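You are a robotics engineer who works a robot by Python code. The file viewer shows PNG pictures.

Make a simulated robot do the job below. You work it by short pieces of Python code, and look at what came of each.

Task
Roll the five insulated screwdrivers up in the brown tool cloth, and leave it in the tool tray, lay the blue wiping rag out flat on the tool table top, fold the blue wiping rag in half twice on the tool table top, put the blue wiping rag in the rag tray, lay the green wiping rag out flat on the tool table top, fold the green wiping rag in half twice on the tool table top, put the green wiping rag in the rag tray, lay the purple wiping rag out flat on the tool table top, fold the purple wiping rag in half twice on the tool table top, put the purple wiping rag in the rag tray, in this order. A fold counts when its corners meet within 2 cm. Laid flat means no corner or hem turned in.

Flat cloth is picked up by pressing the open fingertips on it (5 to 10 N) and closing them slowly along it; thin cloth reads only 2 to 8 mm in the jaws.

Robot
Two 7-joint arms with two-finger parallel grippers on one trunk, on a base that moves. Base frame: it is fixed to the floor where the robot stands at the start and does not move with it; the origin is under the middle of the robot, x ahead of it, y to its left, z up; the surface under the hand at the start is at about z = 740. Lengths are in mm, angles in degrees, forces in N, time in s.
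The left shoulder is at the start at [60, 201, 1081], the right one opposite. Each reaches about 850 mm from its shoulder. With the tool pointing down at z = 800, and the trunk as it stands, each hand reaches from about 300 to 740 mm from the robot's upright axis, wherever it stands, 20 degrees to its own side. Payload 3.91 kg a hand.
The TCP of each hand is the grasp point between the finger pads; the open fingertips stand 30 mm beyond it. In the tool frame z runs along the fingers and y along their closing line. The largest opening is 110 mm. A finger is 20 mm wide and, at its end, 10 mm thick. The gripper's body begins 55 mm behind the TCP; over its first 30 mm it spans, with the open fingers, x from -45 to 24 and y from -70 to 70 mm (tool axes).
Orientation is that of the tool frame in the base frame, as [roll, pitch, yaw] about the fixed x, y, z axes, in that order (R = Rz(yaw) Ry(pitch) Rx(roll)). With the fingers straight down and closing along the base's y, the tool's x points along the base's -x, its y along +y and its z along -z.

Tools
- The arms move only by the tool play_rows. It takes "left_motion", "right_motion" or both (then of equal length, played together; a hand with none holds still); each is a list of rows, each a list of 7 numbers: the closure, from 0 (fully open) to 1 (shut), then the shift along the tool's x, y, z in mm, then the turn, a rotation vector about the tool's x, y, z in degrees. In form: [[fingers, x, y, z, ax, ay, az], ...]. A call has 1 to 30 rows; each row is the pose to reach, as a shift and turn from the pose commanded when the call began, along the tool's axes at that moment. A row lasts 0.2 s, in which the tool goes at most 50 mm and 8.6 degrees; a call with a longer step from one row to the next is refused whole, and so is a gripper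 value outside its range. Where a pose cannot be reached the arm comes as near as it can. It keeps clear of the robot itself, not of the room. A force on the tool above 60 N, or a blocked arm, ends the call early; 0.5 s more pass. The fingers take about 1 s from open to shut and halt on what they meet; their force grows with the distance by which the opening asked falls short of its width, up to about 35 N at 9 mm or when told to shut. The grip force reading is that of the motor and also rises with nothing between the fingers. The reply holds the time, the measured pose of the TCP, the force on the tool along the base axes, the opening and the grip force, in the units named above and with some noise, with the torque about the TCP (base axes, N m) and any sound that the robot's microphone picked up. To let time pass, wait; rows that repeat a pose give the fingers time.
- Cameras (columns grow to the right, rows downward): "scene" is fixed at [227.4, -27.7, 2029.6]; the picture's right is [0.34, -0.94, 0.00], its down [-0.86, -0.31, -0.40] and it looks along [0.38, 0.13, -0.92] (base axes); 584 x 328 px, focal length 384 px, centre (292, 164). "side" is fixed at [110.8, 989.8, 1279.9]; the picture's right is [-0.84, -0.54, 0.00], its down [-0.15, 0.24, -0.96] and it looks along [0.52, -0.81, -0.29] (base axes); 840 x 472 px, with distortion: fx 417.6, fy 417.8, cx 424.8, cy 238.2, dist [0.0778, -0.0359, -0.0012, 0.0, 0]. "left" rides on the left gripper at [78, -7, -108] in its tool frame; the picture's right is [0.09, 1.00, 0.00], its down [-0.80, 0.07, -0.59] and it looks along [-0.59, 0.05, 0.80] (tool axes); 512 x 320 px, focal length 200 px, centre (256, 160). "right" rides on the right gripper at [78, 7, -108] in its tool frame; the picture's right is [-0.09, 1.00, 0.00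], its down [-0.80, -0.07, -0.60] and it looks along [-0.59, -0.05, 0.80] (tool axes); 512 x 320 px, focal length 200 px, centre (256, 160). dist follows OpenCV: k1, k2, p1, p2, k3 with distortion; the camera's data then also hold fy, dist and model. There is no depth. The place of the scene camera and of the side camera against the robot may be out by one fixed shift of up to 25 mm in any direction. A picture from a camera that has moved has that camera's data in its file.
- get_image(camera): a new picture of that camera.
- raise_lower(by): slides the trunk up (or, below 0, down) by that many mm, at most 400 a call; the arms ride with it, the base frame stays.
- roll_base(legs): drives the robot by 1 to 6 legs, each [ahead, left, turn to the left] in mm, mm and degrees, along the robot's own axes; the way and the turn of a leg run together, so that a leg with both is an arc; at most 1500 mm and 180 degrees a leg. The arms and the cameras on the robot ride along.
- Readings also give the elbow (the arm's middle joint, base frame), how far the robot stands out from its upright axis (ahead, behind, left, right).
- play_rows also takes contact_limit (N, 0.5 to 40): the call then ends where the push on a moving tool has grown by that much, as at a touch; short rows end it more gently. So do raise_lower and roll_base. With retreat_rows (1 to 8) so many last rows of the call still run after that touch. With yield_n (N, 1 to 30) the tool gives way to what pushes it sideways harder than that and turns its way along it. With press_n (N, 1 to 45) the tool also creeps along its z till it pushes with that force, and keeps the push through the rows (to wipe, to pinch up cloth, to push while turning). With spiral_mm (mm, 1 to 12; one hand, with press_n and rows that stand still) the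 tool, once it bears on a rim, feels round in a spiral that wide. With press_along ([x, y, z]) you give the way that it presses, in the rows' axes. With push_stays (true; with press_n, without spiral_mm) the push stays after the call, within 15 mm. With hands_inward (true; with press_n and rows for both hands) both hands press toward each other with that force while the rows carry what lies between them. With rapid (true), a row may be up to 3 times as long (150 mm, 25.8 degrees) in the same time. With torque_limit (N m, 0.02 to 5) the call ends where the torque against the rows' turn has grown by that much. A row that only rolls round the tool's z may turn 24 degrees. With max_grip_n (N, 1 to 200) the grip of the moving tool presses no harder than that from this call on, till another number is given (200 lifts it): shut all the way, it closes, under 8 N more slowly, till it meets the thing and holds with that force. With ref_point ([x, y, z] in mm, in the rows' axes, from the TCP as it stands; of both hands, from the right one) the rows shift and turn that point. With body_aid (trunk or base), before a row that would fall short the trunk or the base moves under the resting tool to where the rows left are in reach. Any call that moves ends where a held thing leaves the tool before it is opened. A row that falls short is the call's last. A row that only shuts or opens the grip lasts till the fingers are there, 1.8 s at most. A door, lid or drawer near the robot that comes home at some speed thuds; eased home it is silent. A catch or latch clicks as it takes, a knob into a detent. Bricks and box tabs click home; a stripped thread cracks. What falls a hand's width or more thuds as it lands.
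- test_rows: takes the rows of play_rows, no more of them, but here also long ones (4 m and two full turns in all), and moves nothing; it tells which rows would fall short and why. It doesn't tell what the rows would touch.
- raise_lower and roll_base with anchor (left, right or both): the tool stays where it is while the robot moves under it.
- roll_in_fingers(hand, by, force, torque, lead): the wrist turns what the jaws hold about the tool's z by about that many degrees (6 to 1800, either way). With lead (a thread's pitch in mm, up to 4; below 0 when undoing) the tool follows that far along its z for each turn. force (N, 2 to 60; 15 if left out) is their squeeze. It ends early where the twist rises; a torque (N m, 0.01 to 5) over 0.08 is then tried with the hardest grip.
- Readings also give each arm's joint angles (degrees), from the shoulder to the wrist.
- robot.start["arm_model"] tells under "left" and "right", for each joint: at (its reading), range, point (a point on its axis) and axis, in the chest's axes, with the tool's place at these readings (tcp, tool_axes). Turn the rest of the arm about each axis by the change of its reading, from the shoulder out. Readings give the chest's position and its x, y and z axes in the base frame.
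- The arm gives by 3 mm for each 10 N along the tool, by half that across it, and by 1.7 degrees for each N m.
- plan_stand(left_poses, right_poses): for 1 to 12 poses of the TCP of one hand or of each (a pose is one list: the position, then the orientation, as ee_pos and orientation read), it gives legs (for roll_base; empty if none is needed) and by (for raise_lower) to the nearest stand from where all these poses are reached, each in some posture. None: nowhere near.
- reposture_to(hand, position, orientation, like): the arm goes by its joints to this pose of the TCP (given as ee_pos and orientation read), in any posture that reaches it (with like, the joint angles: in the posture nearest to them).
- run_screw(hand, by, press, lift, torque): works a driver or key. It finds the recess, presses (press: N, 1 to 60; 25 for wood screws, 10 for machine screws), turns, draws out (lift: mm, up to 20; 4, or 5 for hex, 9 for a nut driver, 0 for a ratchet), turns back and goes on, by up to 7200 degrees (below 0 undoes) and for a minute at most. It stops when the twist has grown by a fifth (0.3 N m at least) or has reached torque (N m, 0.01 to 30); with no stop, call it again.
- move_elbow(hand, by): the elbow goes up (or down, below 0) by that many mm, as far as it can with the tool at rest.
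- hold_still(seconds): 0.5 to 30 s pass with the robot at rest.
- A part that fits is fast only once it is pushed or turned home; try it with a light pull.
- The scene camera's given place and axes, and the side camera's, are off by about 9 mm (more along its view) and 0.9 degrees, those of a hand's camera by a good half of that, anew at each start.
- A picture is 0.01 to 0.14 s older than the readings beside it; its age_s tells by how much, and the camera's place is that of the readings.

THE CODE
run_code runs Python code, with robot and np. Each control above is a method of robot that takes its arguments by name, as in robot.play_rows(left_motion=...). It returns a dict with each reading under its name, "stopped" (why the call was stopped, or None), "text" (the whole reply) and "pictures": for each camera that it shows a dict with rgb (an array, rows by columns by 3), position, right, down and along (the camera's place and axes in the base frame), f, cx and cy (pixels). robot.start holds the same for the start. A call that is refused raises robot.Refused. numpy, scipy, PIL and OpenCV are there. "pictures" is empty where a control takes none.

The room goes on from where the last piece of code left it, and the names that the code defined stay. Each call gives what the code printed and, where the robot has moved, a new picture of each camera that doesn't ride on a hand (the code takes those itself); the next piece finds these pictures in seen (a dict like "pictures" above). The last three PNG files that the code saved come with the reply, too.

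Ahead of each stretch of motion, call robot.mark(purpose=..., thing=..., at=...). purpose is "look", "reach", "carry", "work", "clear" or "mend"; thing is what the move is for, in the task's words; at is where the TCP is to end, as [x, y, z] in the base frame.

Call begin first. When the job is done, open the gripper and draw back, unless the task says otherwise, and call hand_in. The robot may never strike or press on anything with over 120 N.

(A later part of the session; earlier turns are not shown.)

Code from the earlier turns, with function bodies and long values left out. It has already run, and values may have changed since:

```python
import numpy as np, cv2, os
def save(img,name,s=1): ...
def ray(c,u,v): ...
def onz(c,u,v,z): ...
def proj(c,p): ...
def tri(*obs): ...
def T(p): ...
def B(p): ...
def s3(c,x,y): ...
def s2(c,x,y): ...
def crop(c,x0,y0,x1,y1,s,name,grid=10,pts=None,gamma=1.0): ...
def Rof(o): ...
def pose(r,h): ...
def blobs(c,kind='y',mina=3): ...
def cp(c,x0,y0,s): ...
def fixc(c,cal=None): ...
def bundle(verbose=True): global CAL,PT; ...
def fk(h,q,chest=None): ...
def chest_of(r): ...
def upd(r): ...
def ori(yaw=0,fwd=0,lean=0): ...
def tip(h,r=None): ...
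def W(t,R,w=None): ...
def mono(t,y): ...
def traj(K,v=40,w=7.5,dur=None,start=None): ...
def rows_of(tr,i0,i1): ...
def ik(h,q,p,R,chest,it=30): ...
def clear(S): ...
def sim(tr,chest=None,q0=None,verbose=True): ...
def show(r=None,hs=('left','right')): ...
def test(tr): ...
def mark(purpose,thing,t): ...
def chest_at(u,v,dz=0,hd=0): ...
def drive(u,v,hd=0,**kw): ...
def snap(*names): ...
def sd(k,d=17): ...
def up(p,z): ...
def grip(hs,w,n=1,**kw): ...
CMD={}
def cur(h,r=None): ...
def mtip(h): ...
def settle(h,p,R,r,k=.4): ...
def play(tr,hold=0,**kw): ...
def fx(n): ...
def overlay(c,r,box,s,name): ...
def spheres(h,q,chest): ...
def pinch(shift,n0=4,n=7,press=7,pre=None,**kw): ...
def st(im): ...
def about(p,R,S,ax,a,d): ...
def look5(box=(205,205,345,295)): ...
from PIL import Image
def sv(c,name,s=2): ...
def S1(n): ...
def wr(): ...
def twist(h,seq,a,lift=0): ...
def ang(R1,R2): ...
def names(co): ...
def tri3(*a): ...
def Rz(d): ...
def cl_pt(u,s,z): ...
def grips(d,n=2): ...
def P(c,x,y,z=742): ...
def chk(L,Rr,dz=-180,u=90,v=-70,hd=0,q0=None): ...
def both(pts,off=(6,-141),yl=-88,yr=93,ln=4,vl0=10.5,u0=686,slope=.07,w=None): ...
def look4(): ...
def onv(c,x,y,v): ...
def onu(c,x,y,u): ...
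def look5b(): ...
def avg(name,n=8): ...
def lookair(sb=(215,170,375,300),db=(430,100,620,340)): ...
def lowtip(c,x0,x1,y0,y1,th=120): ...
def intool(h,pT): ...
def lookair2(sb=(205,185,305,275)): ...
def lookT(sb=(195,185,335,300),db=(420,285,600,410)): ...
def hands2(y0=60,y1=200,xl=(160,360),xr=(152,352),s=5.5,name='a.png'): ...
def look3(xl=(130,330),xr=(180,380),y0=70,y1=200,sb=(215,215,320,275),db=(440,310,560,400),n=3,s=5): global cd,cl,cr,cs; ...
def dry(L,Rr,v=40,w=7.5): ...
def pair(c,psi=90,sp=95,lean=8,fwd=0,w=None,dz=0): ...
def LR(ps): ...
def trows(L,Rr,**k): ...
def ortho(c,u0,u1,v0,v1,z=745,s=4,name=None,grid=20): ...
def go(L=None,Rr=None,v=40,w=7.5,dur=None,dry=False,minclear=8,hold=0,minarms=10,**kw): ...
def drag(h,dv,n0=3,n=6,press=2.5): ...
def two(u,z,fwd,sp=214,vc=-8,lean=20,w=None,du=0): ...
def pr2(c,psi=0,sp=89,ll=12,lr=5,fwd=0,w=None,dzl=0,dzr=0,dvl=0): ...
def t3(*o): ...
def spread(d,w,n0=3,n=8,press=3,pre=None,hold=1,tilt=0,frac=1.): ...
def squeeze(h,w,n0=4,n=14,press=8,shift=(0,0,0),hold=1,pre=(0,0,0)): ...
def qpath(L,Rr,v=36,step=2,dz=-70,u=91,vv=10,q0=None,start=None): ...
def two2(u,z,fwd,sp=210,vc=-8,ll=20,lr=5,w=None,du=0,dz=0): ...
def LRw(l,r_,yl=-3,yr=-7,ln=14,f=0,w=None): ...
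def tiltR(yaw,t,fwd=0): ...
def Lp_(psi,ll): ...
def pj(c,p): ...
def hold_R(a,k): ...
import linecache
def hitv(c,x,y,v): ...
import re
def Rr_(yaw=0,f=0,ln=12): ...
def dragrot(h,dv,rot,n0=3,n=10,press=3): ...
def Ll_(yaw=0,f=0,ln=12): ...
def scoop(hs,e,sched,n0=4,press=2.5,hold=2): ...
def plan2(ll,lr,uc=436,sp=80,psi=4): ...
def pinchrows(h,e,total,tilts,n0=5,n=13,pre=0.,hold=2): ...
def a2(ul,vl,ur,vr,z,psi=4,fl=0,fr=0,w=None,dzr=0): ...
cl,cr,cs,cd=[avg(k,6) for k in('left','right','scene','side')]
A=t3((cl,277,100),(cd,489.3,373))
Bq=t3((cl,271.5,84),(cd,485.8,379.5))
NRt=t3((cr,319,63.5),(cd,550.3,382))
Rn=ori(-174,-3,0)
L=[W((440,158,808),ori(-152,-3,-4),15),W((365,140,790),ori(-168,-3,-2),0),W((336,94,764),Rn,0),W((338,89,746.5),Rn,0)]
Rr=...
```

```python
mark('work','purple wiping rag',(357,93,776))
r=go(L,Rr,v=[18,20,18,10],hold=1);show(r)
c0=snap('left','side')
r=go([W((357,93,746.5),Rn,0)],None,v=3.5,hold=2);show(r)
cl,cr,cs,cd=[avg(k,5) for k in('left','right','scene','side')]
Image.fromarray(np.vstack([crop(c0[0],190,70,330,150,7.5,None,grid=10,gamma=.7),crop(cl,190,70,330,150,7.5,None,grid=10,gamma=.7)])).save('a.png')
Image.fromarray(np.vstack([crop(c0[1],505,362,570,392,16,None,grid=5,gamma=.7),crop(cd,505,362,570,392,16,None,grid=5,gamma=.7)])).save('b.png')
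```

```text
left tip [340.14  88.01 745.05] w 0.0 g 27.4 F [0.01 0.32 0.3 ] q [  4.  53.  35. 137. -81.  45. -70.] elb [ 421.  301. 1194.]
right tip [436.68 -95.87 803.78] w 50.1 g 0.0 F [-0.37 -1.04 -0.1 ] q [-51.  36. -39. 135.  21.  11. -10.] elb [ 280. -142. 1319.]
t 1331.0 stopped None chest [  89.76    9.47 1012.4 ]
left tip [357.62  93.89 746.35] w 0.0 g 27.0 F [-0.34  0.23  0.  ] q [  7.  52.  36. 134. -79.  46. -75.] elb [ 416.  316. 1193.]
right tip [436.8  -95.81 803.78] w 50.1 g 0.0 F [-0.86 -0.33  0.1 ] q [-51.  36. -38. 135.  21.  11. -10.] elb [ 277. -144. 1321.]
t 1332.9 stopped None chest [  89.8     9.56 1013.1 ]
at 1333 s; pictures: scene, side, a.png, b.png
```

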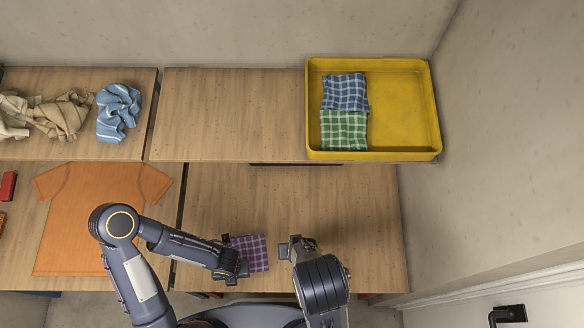

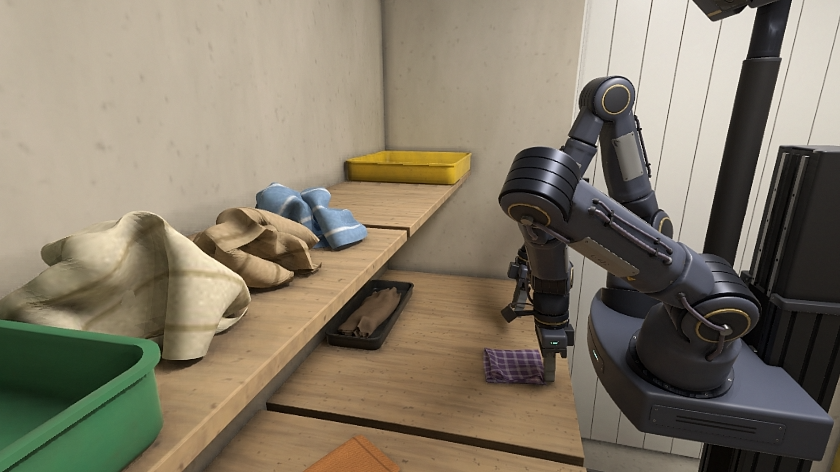

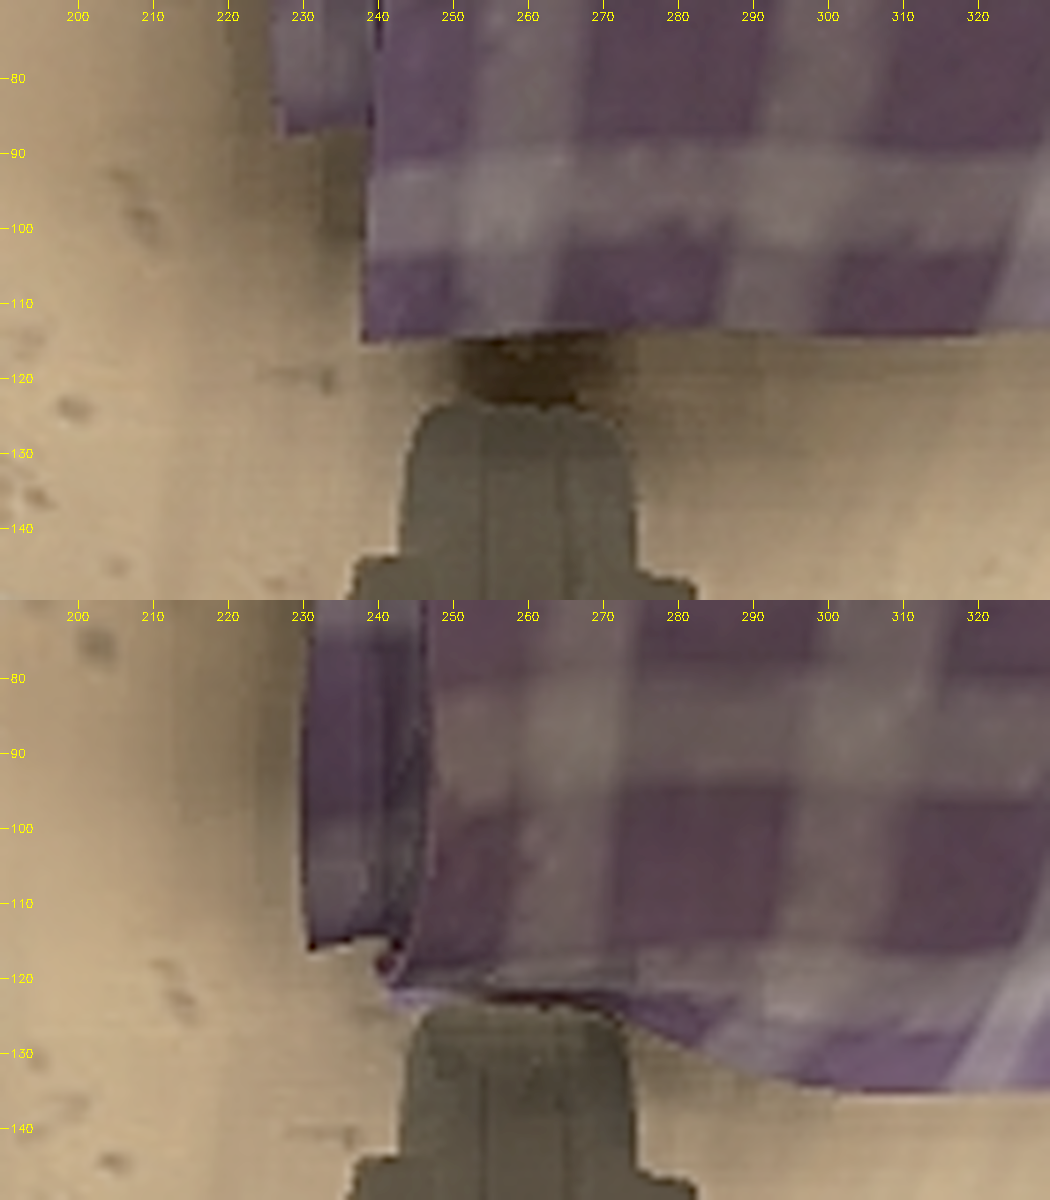

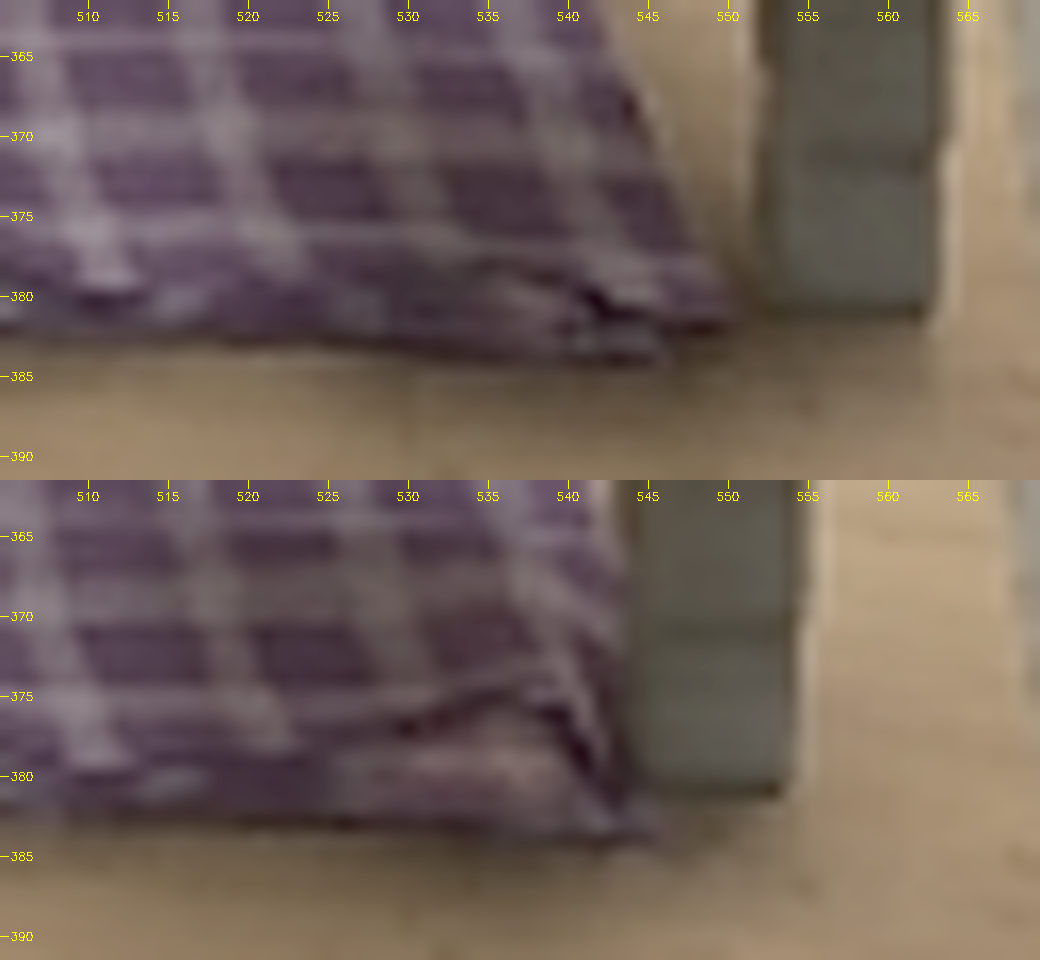

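```python
mark('clear','purple wiping rag',(350,105,815))
r=go([W((350,93,750),Rn,0),W((350,104,786),ori(-172,-4,-1),0)],None,v=[5,12],hold=4);show(r)
cl,cr,cs,cd=[avg(k,6) for k in('left','right','scene','side')]
crop(cl,200,20,330,120,8.5,'a.png',grid=10,gamma=.7);crop(cd,478,345,560,392,14,'b.png',grid=5,gamma=.75)
```

```text
left tip [349.16 104.29 785.08] w 0.0 g 27.5 F [-0.28 -1.39 -0.1 ] q [ 12.  43.  42. 137. -68.  48. -83.] elb [ 376.  343. 1224.]
right tip [436.71 -95.78 803.78] w 50.1 g 0.2 F [ 0.84 -0.62  0.4 ] q [-51.  36. -38. 135.  21.  11. -10.] elb [ 277. -144. 1321.]
t 1335.1 stopped None chest [  89.7     9.59 1013.1 ]
at 1335 s; pictures: scene, side, a.png, b.png
```

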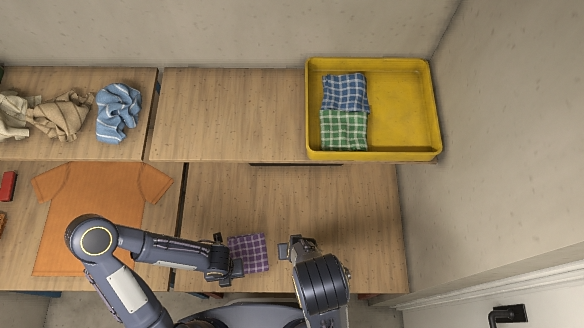

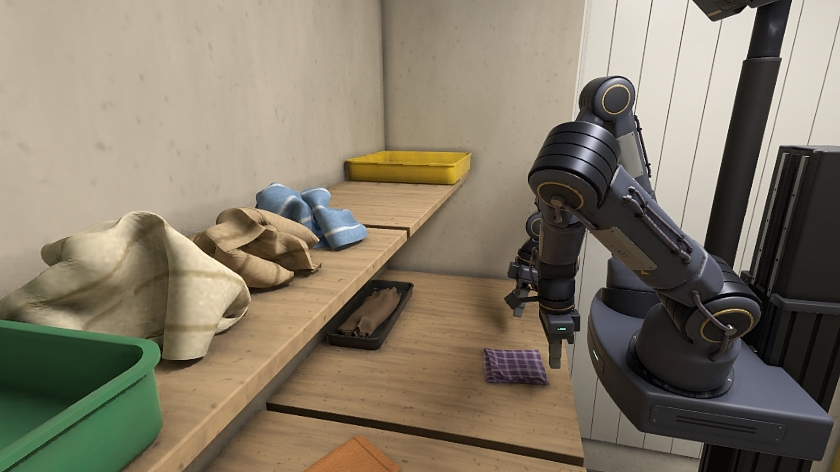

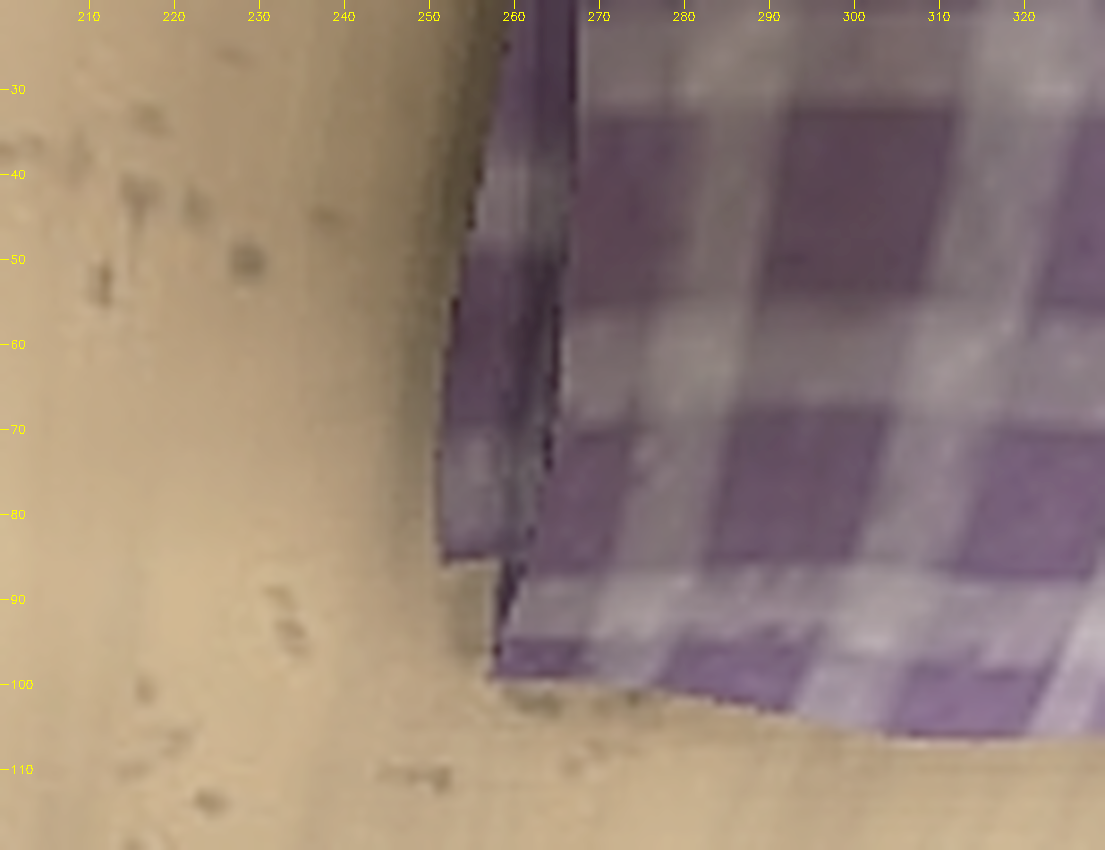

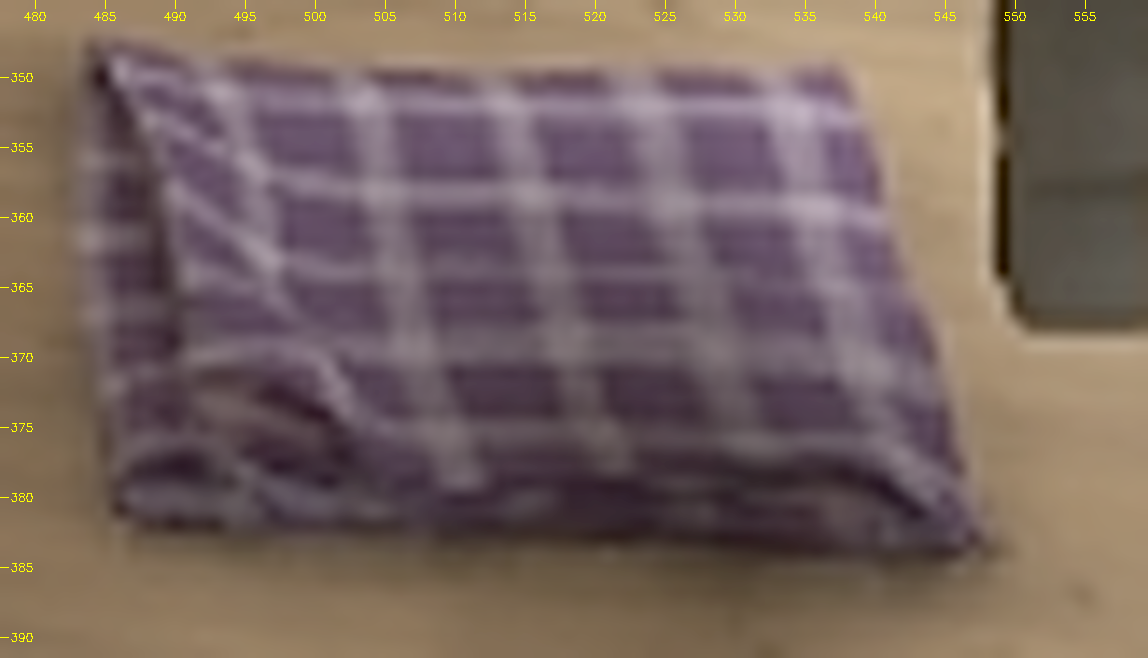

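```python
NRt=t3((cl,257.3,99.5),(cd,547.7,383.3));print('NR',NRt,'FR',[P(cl,251.5,85.5,z) for z in(745,748)],t3((cl,251.5,85.5),(cd,540.3,382.7)))
Image.fromarray(np.hstack([ortho(cl,340,520,-40,150,z=748,s=3),ortho(cr,340,520,-40,150,z=748,s=3)])).save('a.png')
crop(cs,220,225,280,280,16,'b.png',grid=5)
print('far',P(cd,490.5,372,758),P(cd,485.8,379,747.5))
```

```text
NR (array([360. , 104.4, 742.8]), [0.6, 0.6]) FR [array([372.1, 112.1, 745. ]), array([373.2, 112.3, 748. ])] (array([374.1, 112.5, 747.7]), [0.9, 0.9])
far [478.4 116.8 758. ] [486.8 128.8 747.5]
at 1335 s; pictures: a.png, b.png
```

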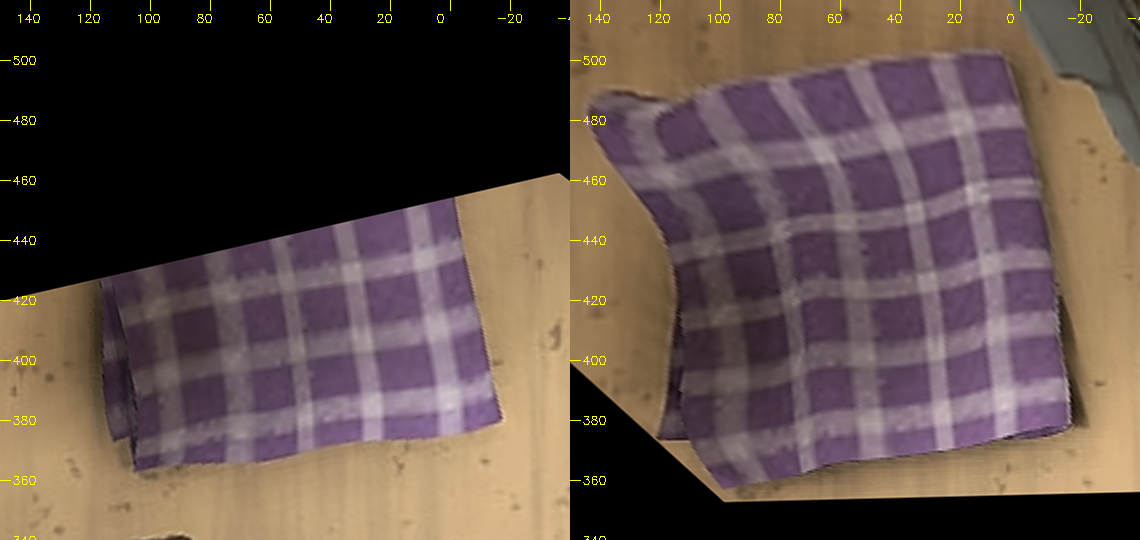

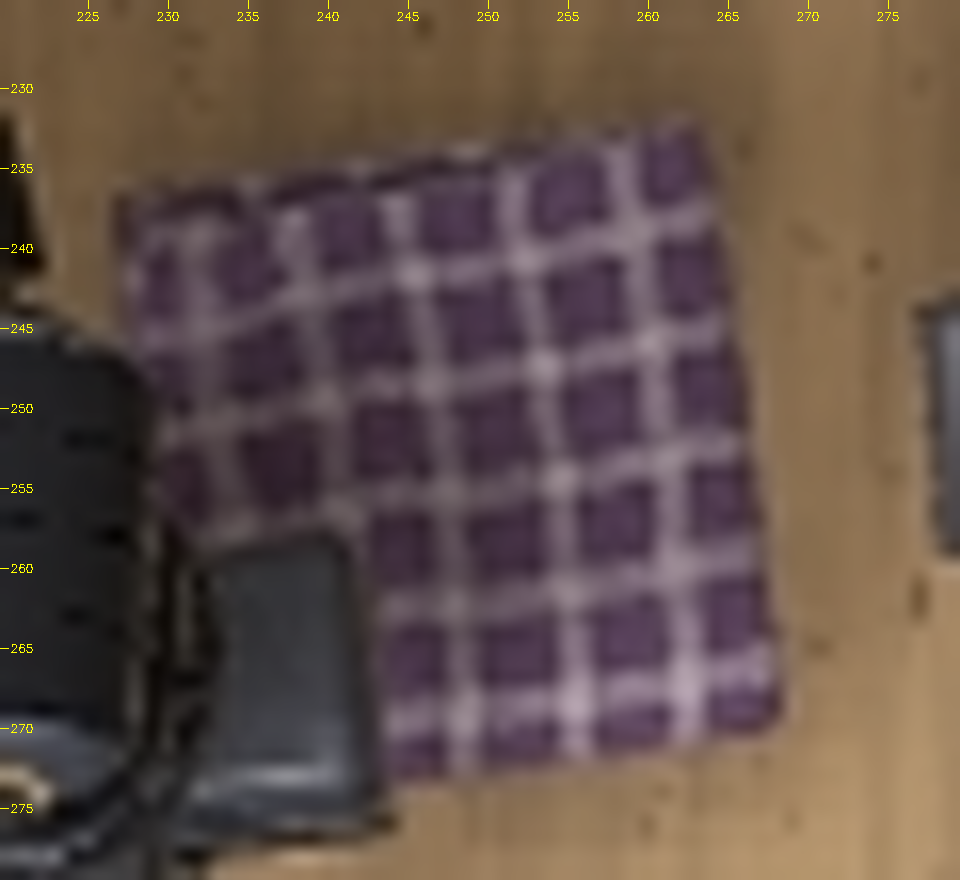

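```python
Rp=ori(-170,-6,2)
L=[W((420,104,788),Rp,0),W((466,107,772),Rp,0),W((472,110,757),Rp,0),W((482,117,751),Rp,0)]
dry(L,None,v=14)
mark('work','purple wiping rag',(484,117,775))
r=go(L,None,v=[20,16,8,4]);show(r)
r=squeeze('left',0,n0=5,n=2,press=12,shift=(1,1,0),hold=5);show(r)
mark('clear','purple wiping rag',(470,150,850))
L=[W(tip('left')+[1,3,18],CMD['left'][1],0),W((470,150,820),ori(-140,-4,-6),30)]
r=go(L,None,v=[10,20],hold=6);show(r)
cl,cr,cs,cd=[avg(k,6) for k in('left','right','scene','side')]
crop(cd,478,340,555,392,15,'b.png',grid=5,gamma=.8);crop(cl,200,60,380,210,6,'c.png',grid=10,gamma=.7)
```

```text
sim left rows 12 clear (89, 'body-table', 12) ikerr 0.3 q [  15.   56.   37.  110.  -64.   58. -104.] elbow [ 417.  345. 1167.]
 arms (44, 'body/body', 5)
left tip [481.13 116.85 748.88] w 0.0 g 27.1 F [ 0.46 -0.8   0.2 ] q [  15.   56.   37.  110.  -65.   58. -104.] elb [ 415.  344. 1166.]
right tip [436.84 -95.72 803.78] w 50.1 g 0.1 F [0.38 0.18 0.5 ] q [-51.  36. -38. 135.  21.  11. -10.] elb [ 277. -144. 1321.]
t 1338.3 stopped None chest [  89.89    9.53 1013.  ]
left tip [481.35 115.99 743.89] w 0.0 g 27.1 F [-2.45 -0.62 11.7 ] q [  15.   56.   36.  110.  -65.   57. -104.] elb [ 421.  345. 1162.]
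right tip [436.49 -95.8  803.88] w 50.1 g 0.2 F [0.07 0.19 0.1 ] q [-51.  36. -38. 135.  21.  11. -10.] elb [ 277. -144. 1321.]
t 1340.8 stopped None chest [  89.45    9.47 1013.  ]
left tip [471.3  152.06 817.  ] w 30.0 g 0.1 F [-0.25  0.19  0.9 ] q [ 24.  39.  41. 117. -50.  52. -89.] elb [ 342.  385. 1229.]
right tip [436.74 -95.68 803.88] w 50.1 g 0.1 F [-0.18  0.7   0.  ] q [-51.  36. -38. 135.  21.  11. -10.] elb [ 277. -144. 1321.]
t 1343.7 stopped None chest [  89.74    9.69 1013.  ]
at 1344 s; pictures: scene, side, b.png, c.png
```

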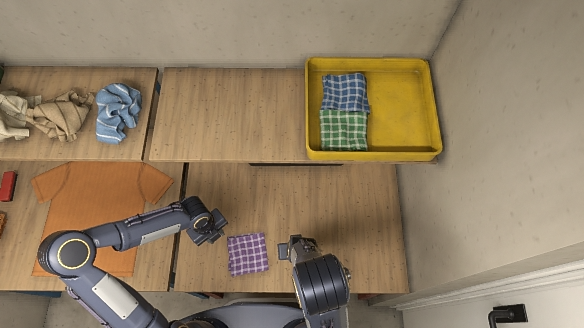

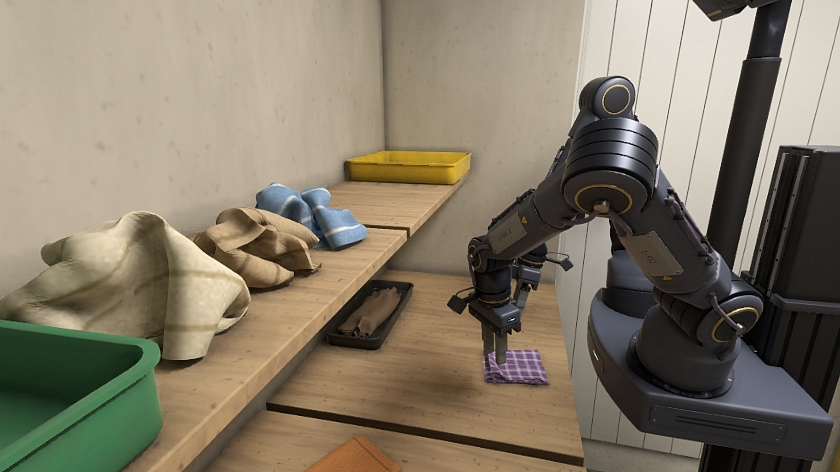

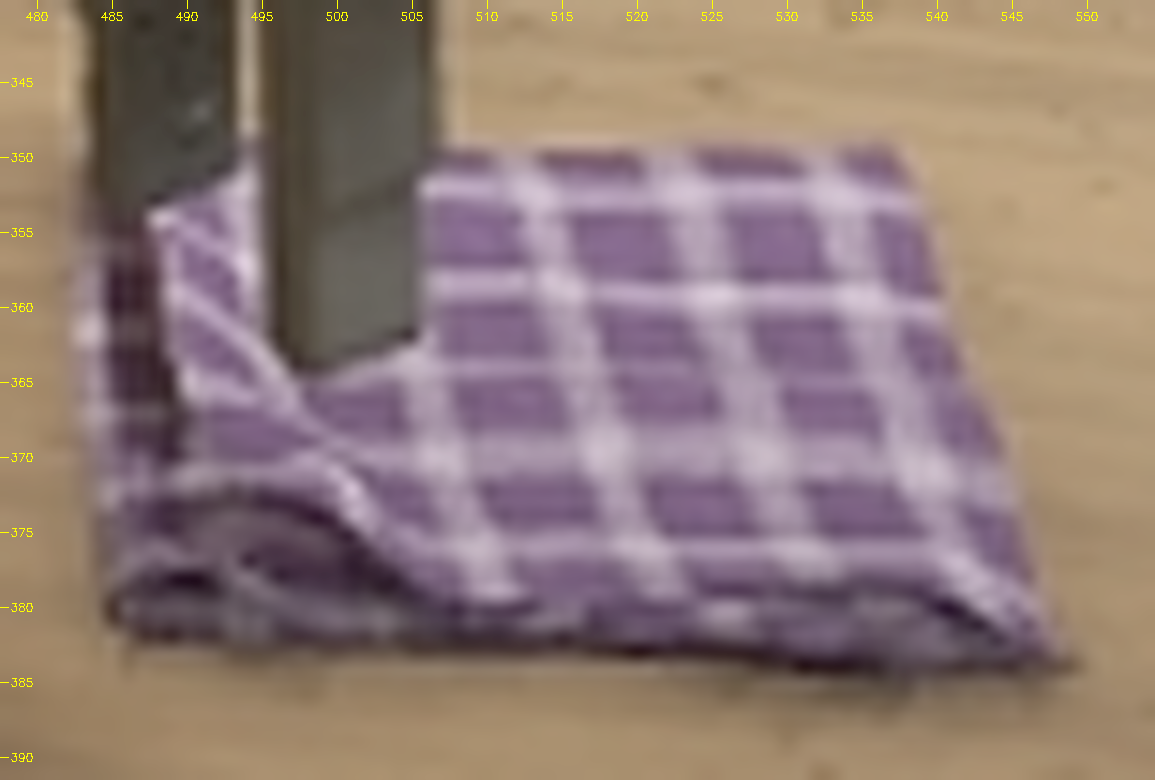

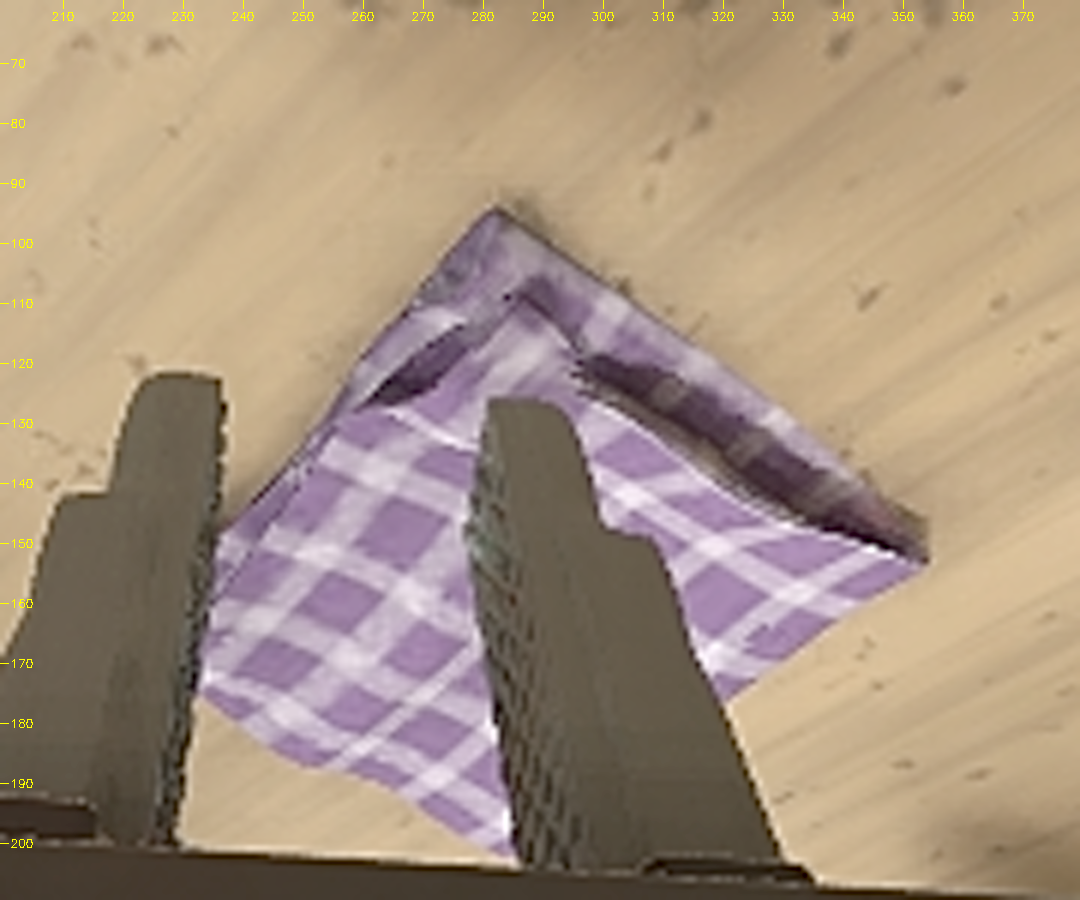

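```python
A=t3((cl,285,108.5),(cd,487.5,374));Bq=t3((cl,282,94),(cd,484.8,379.8));print('far',A,Bq,np.linalg.norm(A[0]-Bq[0]))
ks=sorted([k for k in linecache.cache if k.startswith('code')],key=lambda s:int(re.sub(r'\D','',s) or 0))
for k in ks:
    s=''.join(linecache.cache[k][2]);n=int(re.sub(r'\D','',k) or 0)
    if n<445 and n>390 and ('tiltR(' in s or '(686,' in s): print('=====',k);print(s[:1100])
```

```text
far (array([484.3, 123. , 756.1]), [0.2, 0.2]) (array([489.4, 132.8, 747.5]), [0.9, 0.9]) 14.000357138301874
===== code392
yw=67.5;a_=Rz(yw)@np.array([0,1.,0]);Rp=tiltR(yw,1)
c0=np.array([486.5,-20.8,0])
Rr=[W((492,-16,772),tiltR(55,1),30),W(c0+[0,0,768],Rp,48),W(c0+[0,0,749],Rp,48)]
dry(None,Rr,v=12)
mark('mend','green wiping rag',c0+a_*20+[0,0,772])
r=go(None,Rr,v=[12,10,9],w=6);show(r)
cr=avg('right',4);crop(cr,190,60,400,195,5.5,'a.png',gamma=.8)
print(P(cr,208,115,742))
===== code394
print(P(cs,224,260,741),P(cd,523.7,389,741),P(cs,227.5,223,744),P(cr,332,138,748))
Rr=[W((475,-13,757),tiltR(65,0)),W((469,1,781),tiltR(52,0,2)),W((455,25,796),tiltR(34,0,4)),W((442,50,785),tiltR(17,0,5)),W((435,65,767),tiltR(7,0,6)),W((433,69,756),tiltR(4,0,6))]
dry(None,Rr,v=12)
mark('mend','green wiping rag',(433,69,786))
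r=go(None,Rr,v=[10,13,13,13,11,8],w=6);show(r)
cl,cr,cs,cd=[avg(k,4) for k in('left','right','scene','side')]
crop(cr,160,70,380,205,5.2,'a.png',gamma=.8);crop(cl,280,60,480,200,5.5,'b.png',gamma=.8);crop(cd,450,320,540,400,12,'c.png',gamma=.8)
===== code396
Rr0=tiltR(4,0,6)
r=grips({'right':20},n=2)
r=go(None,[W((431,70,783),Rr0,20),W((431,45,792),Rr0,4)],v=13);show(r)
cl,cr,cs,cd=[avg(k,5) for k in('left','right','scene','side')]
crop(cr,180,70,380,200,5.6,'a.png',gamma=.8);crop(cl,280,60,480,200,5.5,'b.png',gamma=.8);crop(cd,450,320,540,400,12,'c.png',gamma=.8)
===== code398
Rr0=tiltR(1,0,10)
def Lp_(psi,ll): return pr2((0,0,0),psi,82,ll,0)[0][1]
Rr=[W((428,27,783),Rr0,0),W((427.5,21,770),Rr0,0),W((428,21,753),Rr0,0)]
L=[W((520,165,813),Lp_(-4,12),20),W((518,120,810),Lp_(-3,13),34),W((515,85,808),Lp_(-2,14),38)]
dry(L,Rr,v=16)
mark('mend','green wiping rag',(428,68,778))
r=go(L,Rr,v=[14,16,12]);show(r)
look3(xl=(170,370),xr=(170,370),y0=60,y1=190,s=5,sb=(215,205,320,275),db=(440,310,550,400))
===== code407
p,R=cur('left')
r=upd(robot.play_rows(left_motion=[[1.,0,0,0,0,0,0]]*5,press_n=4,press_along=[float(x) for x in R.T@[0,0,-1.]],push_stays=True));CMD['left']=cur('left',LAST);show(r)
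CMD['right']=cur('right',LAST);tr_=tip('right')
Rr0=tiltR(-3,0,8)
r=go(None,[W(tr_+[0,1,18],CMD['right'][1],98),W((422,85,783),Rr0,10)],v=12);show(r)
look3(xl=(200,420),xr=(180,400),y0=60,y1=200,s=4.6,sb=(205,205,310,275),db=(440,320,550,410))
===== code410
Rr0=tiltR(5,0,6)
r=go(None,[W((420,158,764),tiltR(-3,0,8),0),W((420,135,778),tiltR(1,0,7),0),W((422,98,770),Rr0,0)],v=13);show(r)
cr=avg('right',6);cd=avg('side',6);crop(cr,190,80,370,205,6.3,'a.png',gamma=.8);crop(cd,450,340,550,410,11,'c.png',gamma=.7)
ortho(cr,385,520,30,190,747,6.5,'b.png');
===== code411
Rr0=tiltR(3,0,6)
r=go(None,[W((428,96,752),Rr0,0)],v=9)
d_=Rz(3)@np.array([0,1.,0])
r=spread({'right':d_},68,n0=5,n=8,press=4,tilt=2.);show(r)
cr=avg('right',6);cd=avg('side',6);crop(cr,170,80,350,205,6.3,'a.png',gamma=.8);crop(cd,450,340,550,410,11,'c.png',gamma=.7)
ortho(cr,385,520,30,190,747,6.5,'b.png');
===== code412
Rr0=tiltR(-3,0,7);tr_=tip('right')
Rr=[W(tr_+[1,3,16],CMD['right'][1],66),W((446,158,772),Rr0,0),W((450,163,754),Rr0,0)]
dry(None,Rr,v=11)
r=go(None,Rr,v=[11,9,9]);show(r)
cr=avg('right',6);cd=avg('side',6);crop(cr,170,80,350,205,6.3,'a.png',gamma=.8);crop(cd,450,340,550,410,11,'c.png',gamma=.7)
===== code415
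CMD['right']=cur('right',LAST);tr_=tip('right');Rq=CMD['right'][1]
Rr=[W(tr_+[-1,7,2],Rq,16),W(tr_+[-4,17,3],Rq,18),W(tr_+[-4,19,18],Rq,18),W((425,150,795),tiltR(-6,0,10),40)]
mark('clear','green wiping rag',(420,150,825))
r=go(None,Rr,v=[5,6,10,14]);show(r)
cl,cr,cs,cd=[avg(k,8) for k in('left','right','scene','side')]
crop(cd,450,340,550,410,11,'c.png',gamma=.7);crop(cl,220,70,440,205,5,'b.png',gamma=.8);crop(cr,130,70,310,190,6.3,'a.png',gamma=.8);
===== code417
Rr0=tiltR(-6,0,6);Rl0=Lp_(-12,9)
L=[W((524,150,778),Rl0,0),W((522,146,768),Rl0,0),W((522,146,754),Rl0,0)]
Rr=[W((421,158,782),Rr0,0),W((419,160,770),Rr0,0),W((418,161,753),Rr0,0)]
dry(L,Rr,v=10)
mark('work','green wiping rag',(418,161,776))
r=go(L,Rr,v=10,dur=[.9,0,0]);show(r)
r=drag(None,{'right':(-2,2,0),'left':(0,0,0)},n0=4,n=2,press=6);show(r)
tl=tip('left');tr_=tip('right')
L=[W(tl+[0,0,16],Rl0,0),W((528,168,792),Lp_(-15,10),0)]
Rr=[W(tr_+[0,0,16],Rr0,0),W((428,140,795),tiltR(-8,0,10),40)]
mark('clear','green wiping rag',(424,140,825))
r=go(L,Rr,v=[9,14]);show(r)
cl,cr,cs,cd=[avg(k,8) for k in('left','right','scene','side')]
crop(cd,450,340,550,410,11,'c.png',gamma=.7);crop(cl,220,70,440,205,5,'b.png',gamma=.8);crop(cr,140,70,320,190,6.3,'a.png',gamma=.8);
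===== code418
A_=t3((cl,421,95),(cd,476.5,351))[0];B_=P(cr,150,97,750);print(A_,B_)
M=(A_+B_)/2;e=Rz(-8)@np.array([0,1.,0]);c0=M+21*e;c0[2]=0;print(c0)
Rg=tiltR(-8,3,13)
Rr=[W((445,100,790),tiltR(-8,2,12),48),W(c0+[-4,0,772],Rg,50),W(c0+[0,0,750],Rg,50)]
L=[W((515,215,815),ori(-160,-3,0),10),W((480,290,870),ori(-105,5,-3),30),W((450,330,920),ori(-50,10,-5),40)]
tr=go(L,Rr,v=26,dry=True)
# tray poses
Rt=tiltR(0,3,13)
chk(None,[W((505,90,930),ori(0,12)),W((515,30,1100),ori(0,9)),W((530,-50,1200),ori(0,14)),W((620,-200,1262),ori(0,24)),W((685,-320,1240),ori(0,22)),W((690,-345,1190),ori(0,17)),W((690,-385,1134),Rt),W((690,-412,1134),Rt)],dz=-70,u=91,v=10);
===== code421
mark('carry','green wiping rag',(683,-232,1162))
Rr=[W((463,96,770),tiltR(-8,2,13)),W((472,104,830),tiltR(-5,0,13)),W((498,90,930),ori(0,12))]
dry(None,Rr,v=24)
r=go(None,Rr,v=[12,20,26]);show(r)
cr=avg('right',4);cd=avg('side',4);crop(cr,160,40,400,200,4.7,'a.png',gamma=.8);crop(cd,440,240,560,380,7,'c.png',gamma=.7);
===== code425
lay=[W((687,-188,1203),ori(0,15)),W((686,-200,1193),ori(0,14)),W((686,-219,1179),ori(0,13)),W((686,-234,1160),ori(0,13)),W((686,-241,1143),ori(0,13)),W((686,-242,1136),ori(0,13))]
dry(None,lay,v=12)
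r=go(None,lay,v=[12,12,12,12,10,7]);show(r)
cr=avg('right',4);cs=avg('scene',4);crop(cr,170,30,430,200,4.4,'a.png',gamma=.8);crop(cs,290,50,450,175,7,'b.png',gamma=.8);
at 1344 s; pictures: none, as the robot has not moved
```

```python
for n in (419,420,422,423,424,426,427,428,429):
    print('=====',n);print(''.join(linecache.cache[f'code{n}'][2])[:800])
A_=P(cs,263.5,232.3,748);B_=P(cs,268.2,270,746);print(A_,B_)
crop(cs,220,225,280,280,16,'b.png',grid=5)
def carry(ln):
    up=[W((437,14,770),tiltR(9,2,13)),W((446,20,830),tiltR(6,0,13)),W((482,-5,930),ori(0,12)),W((500,-85,1090),ori(0,9)),W((516,-175,1205),ori(0,14,-2)),W((562,-258,1270),ori(0,22,ln*.5)),W((648,-308,1282),ori(0,26,ln*.7)),W((688,-321,1255),ori(0,22,ln*.7)),W((689,-323,1226),ori(0,17,ln*.7))]
    lay=[W((687,-318,1203),ori(0,15,ln*.7)),W((686,-330,1193),ori(0,14,ln*.8)),W((686,-349,1179),ori(0,13,ln*.9)),W((686,-364,1160),ori(0,13,ln)),W((686,-371,1143),ori(0,13,ln)),W((686,-372,1136),ori(0,13,ln)),W((686,-398,1134),ori(0,13,ln),60)]
    return up,lay
for ln in(-6,-10):
    up,lay=carry(ln);print(ln);chk(None,up[3:]+lay,dz=-70,u=91,v=10)
```

```text
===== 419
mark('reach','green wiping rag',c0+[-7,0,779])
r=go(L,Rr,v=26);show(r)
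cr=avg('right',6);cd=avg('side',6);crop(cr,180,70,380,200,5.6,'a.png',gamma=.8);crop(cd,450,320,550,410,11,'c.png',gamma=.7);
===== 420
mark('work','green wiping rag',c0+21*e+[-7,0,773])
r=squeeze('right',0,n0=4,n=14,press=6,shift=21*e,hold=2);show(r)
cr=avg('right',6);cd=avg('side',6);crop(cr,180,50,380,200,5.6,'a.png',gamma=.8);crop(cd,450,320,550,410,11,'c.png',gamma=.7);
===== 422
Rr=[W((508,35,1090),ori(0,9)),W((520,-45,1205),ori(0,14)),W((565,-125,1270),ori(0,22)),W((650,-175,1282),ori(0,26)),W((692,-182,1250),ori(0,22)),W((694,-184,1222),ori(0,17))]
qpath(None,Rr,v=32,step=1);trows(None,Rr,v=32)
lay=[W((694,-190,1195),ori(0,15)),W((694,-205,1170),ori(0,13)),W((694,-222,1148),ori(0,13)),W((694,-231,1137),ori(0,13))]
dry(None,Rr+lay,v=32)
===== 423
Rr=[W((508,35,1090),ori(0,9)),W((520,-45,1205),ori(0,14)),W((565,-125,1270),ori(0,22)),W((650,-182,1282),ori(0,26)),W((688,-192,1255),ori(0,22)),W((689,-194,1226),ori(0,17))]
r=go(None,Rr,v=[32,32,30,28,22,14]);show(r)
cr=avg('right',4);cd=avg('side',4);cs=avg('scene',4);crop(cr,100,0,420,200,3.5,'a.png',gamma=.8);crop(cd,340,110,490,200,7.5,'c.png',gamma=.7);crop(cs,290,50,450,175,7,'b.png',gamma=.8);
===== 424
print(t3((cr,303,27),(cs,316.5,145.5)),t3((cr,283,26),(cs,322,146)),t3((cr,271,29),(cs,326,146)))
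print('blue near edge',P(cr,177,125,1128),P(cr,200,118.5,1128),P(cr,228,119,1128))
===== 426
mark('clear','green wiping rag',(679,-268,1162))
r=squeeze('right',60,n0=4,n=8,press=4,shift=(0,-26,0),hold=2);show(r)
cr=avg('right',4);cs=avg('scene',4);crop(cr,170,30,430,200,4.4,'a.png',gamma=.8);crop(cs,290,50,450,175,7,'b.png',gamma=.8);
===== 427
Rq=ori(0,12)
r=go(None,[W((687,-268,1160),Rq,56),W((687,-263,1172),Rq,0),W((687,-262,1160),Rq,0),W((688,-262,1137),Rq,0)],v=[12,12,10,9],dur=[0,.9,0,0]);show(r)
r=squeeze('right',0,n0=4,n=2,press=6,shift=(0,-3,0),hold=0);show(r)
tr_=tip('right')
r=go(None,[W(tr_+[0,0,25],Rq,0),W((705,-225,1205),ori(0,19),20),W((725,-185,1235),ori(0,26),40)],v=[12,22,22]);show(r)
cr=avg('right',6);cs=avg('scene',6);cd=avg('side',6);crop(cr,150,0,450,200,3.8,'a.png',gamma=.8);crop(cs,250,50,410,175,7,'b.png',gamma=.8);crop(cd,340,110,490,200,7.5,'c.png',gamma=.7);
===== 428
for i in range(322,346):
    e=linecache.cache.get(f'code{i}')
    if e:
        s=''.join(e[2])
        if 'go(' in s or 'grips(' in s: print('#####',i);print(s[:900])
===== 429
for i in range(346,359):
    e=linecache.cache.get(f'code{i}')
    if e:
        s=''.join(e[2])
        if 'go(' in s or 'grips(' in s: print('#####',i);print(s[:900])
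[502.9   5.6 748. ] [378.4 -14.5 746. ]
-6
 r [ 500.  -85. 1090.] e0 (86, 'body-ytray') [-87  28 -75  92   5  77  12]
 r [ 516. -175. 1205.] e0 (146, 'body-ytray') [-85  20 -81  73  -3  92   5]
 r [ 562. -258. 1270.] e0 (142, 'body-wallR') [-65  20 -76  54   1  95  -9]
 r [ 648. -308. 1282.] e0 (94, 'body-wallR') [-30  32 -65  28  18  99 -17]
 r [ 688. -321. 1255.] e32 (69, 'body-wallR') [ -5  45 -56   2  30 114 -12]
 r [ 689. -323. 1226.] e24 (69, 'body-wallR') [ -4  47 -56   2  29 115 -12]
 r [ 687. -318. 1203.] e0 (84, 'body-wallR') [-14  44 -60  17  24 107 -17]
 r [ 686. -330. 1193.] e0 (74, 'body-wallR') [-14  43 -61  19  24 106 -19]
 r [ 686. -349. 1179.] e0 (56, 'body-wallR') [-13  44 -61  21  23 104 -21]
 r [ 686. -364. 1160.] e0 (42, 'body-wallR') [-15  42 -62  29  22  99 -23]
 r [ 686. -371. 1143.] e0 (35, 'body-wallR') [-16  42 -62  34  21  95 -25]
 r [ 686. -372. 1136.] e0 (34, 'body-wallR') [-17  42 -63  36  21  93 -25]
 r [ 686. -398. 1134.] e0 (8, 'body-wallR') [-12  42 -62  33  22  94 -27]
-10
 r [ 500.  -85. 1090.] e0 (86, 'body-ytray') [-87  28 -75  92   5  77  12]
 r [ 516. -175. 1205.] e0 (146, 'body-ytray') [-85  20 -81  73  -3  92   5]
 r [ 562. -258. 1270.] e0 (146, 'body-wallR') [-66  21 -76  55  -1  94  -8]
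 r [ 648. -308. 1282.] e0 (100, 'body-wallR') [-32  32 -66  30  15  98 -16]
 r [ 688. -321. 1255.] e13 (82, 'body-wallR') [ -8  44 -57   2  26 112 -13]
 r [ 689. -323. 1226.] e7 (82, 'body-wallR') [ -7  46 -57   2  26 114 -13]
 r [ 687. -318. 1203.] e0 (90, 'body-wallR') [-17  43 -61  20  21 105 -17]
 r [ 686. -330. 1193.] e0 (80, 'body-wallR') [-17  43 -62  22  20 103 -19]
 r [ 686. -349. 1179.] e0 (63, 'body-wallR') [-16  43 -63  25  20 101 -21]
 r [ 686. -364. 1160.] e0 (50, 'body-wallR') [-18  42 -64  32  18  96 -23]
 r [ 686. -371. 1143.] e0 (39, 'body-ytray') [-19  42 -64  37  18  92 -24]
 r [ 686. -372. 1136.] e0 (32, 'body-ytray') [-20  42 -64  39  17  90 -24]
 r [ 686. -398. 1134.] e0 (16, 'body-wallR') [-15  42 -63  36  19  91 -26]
at 1344 s; pictures: b.png
```

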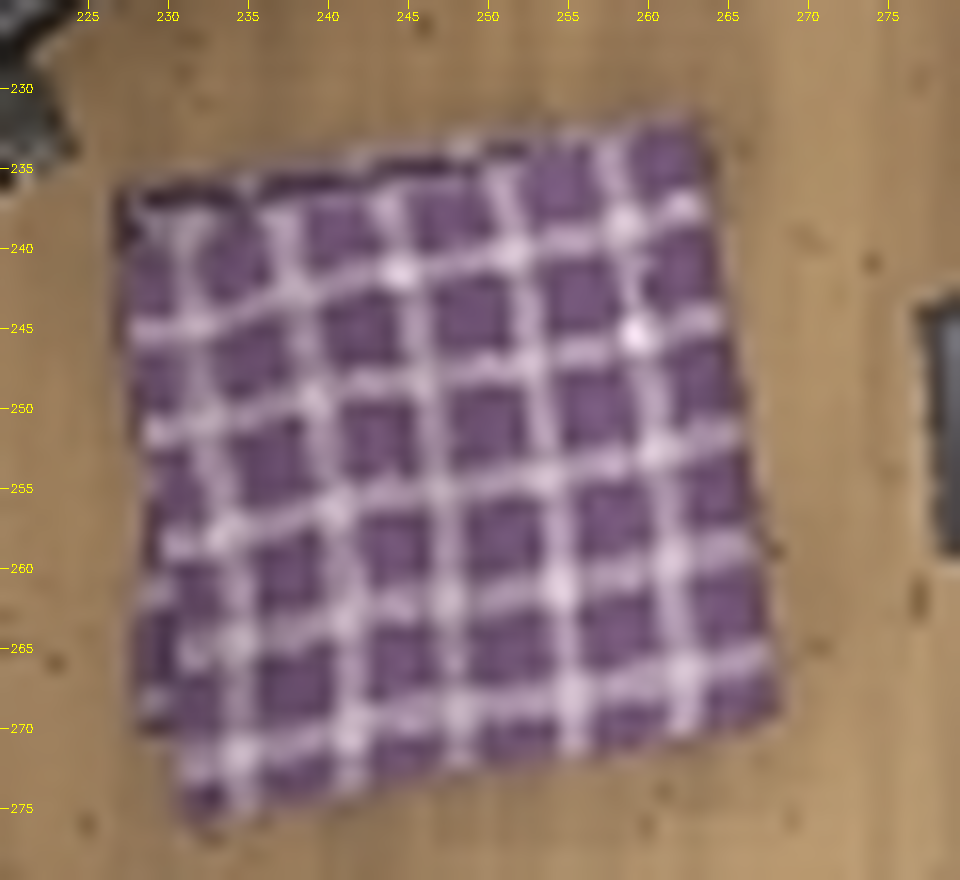

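```python
M=(A_+B_)/2;e=Rz(9)@np.array([0,1.,0]);c0=M+21*e;c0[2]=0;print(c0)
Rg=tiltR(9,3,13)
RrA=[W((435,-40,795),tiltR(8,3,12),50),W(c0+[-3,-2,774],Rg,50),W(c0+[0,0,750],Rg,50)]
LA=[W((470,225,845),ori(-115,0,-5),35),W((460,295,890),ori(-80,6,-5),40),W((450,330,920),ori(-50,10,-5),40)]
go(LA,RrA,v=26,dry=True)
up=[W((434,37,770),tiltR(9,2,13)),W((446,42,830),tiltR(6,0,13)),W((482,10,930),ori(0,12)),W((500,-75,1090),ori(0,9)),W((516,-170,1205),ori(0,15,-2)),W((562,-255,1270),ori(0,24,-5)),W((646,-302,1280),ori(0,29,-7)),W((685,-316,1250),ori(0,28,-8)),W((688,-321,1222),ori(0,21,-8))]
lay=[W((687,-319,1203),ori(0,16,-8)),W((686,-330,1193),ori(0,15,-8)),W((686,-349,1179),ori(0,14,-8)),W((686,-364,1160),ori(0,13,-7)),W((686,-371,1143),ori(0,13,-7)),W((686,-372,1136),ori(0,13,-7))]
chk(None,up[3:]+lay+[W((686,-390,1134),ori(0,13,-7),36)],dz=-70,u=91,v=10);
```

```text
[437.36  16.29   0.  ]
 sim left rows 14 clear (84, 'wrist-shelf', 0) ikerr 0.2 q [ 51.   1.  34. 120. -17.  46. -59.] elbow [ 153.  333. 1327.]
 sim right rows 14 clear (87, 'body-table', 14) ikerr 0.1 q [-58.  55. -27. 124.  30.   5.   1.] elbow [ 294.  -36. 1275.]
 arms (128, 'body/body', 0)
 r [ 500.  -75. 1090.] e0 (86, 'body-ytray') [-87  29 -74  91   6  77  13]
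 r [ 516. -170. 1205.] e0 (147, 'body-ytray') [-87  20 -81  74  -4  91   6]
 r [ 562. -255. 1270.] e0 (149, 'body-wallR') [-70  20 -78  57  -3  92  -6]
 r [ 646. -302. 1280.] e0 (106, 'body-wallR') [-40  29 -68  39  11  91 -15]
 r [ 685. -316. 1250.] e0 (94, 'body-wallR') [-30  35 -64  34  16  90 -16]
 r [ 688. -321. 1222.] e0 (89, 'body-wallR') [-23  39 -62  28  18  97 -17]
 r [ 687. -319. 1203.] e0 (91, 'body-wallR') [-20  42 -61  24  18 102 -17]
 r [ 686. -330. 1193.] e0 (80, 'body-wallR') [-19  42 -61  25  18 101 -19]
 r [ 686. -349. 1179.] e0 (61, 'body-wallR') [-17  42 -61  27  19 100 -21]
 r [ 686. -364. 1160.] e0 (44, 'body-wallR') [-15  42 -60  29  19  98 -23]
 r [ 686. -371. 1143.] e0 (37, 'body-wallR') [-17  41 -61  35  19  94 -24]
 r [ 686. -372. 1136.] e0 (36, 'body-ytray') [-17  41 -61  37  18  92 -24]
 r [ 686. -390. 1134.] e0 (18, 'body-wallR') [-14  41 -60  35  19  93 -26]
at 1344 s; pictures: none, as the robot has not moved
```

```python
mark('reach','purple wiping rag',c0+[-7,0,779])
r=go(LA,RrA,v=26,hold=1);show(r)
cr=avg('right',6);cd=avg('side',6);crop(cr,180,60,380,200,5.6,'a.png',gamma=.8);crop(cd,470,320,560,395,12,'c.png',gamma=.7);
```

```text
left tip [450.54 331.25 917.09] w 40.2 g 0.0 F [-0.15  0.16 -0.4 ] q [ 50.   1.  33. 121. -17.  45. -59.] elb [ 151.  335. 1327.]
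right tip [438.42  17.1  749.09] w 50.1 g 0.0 F [ 0.13  0.38 -0.5 ] q [-58.  55. -27. 124.  29.   5.   2.] elb [ 297.  -37. 1274.]
t 1346.9 stopped None chest [  89.61    9.94 1013.1 ]
at 1347 s; pictures: scene, side, a.png, c.png
```

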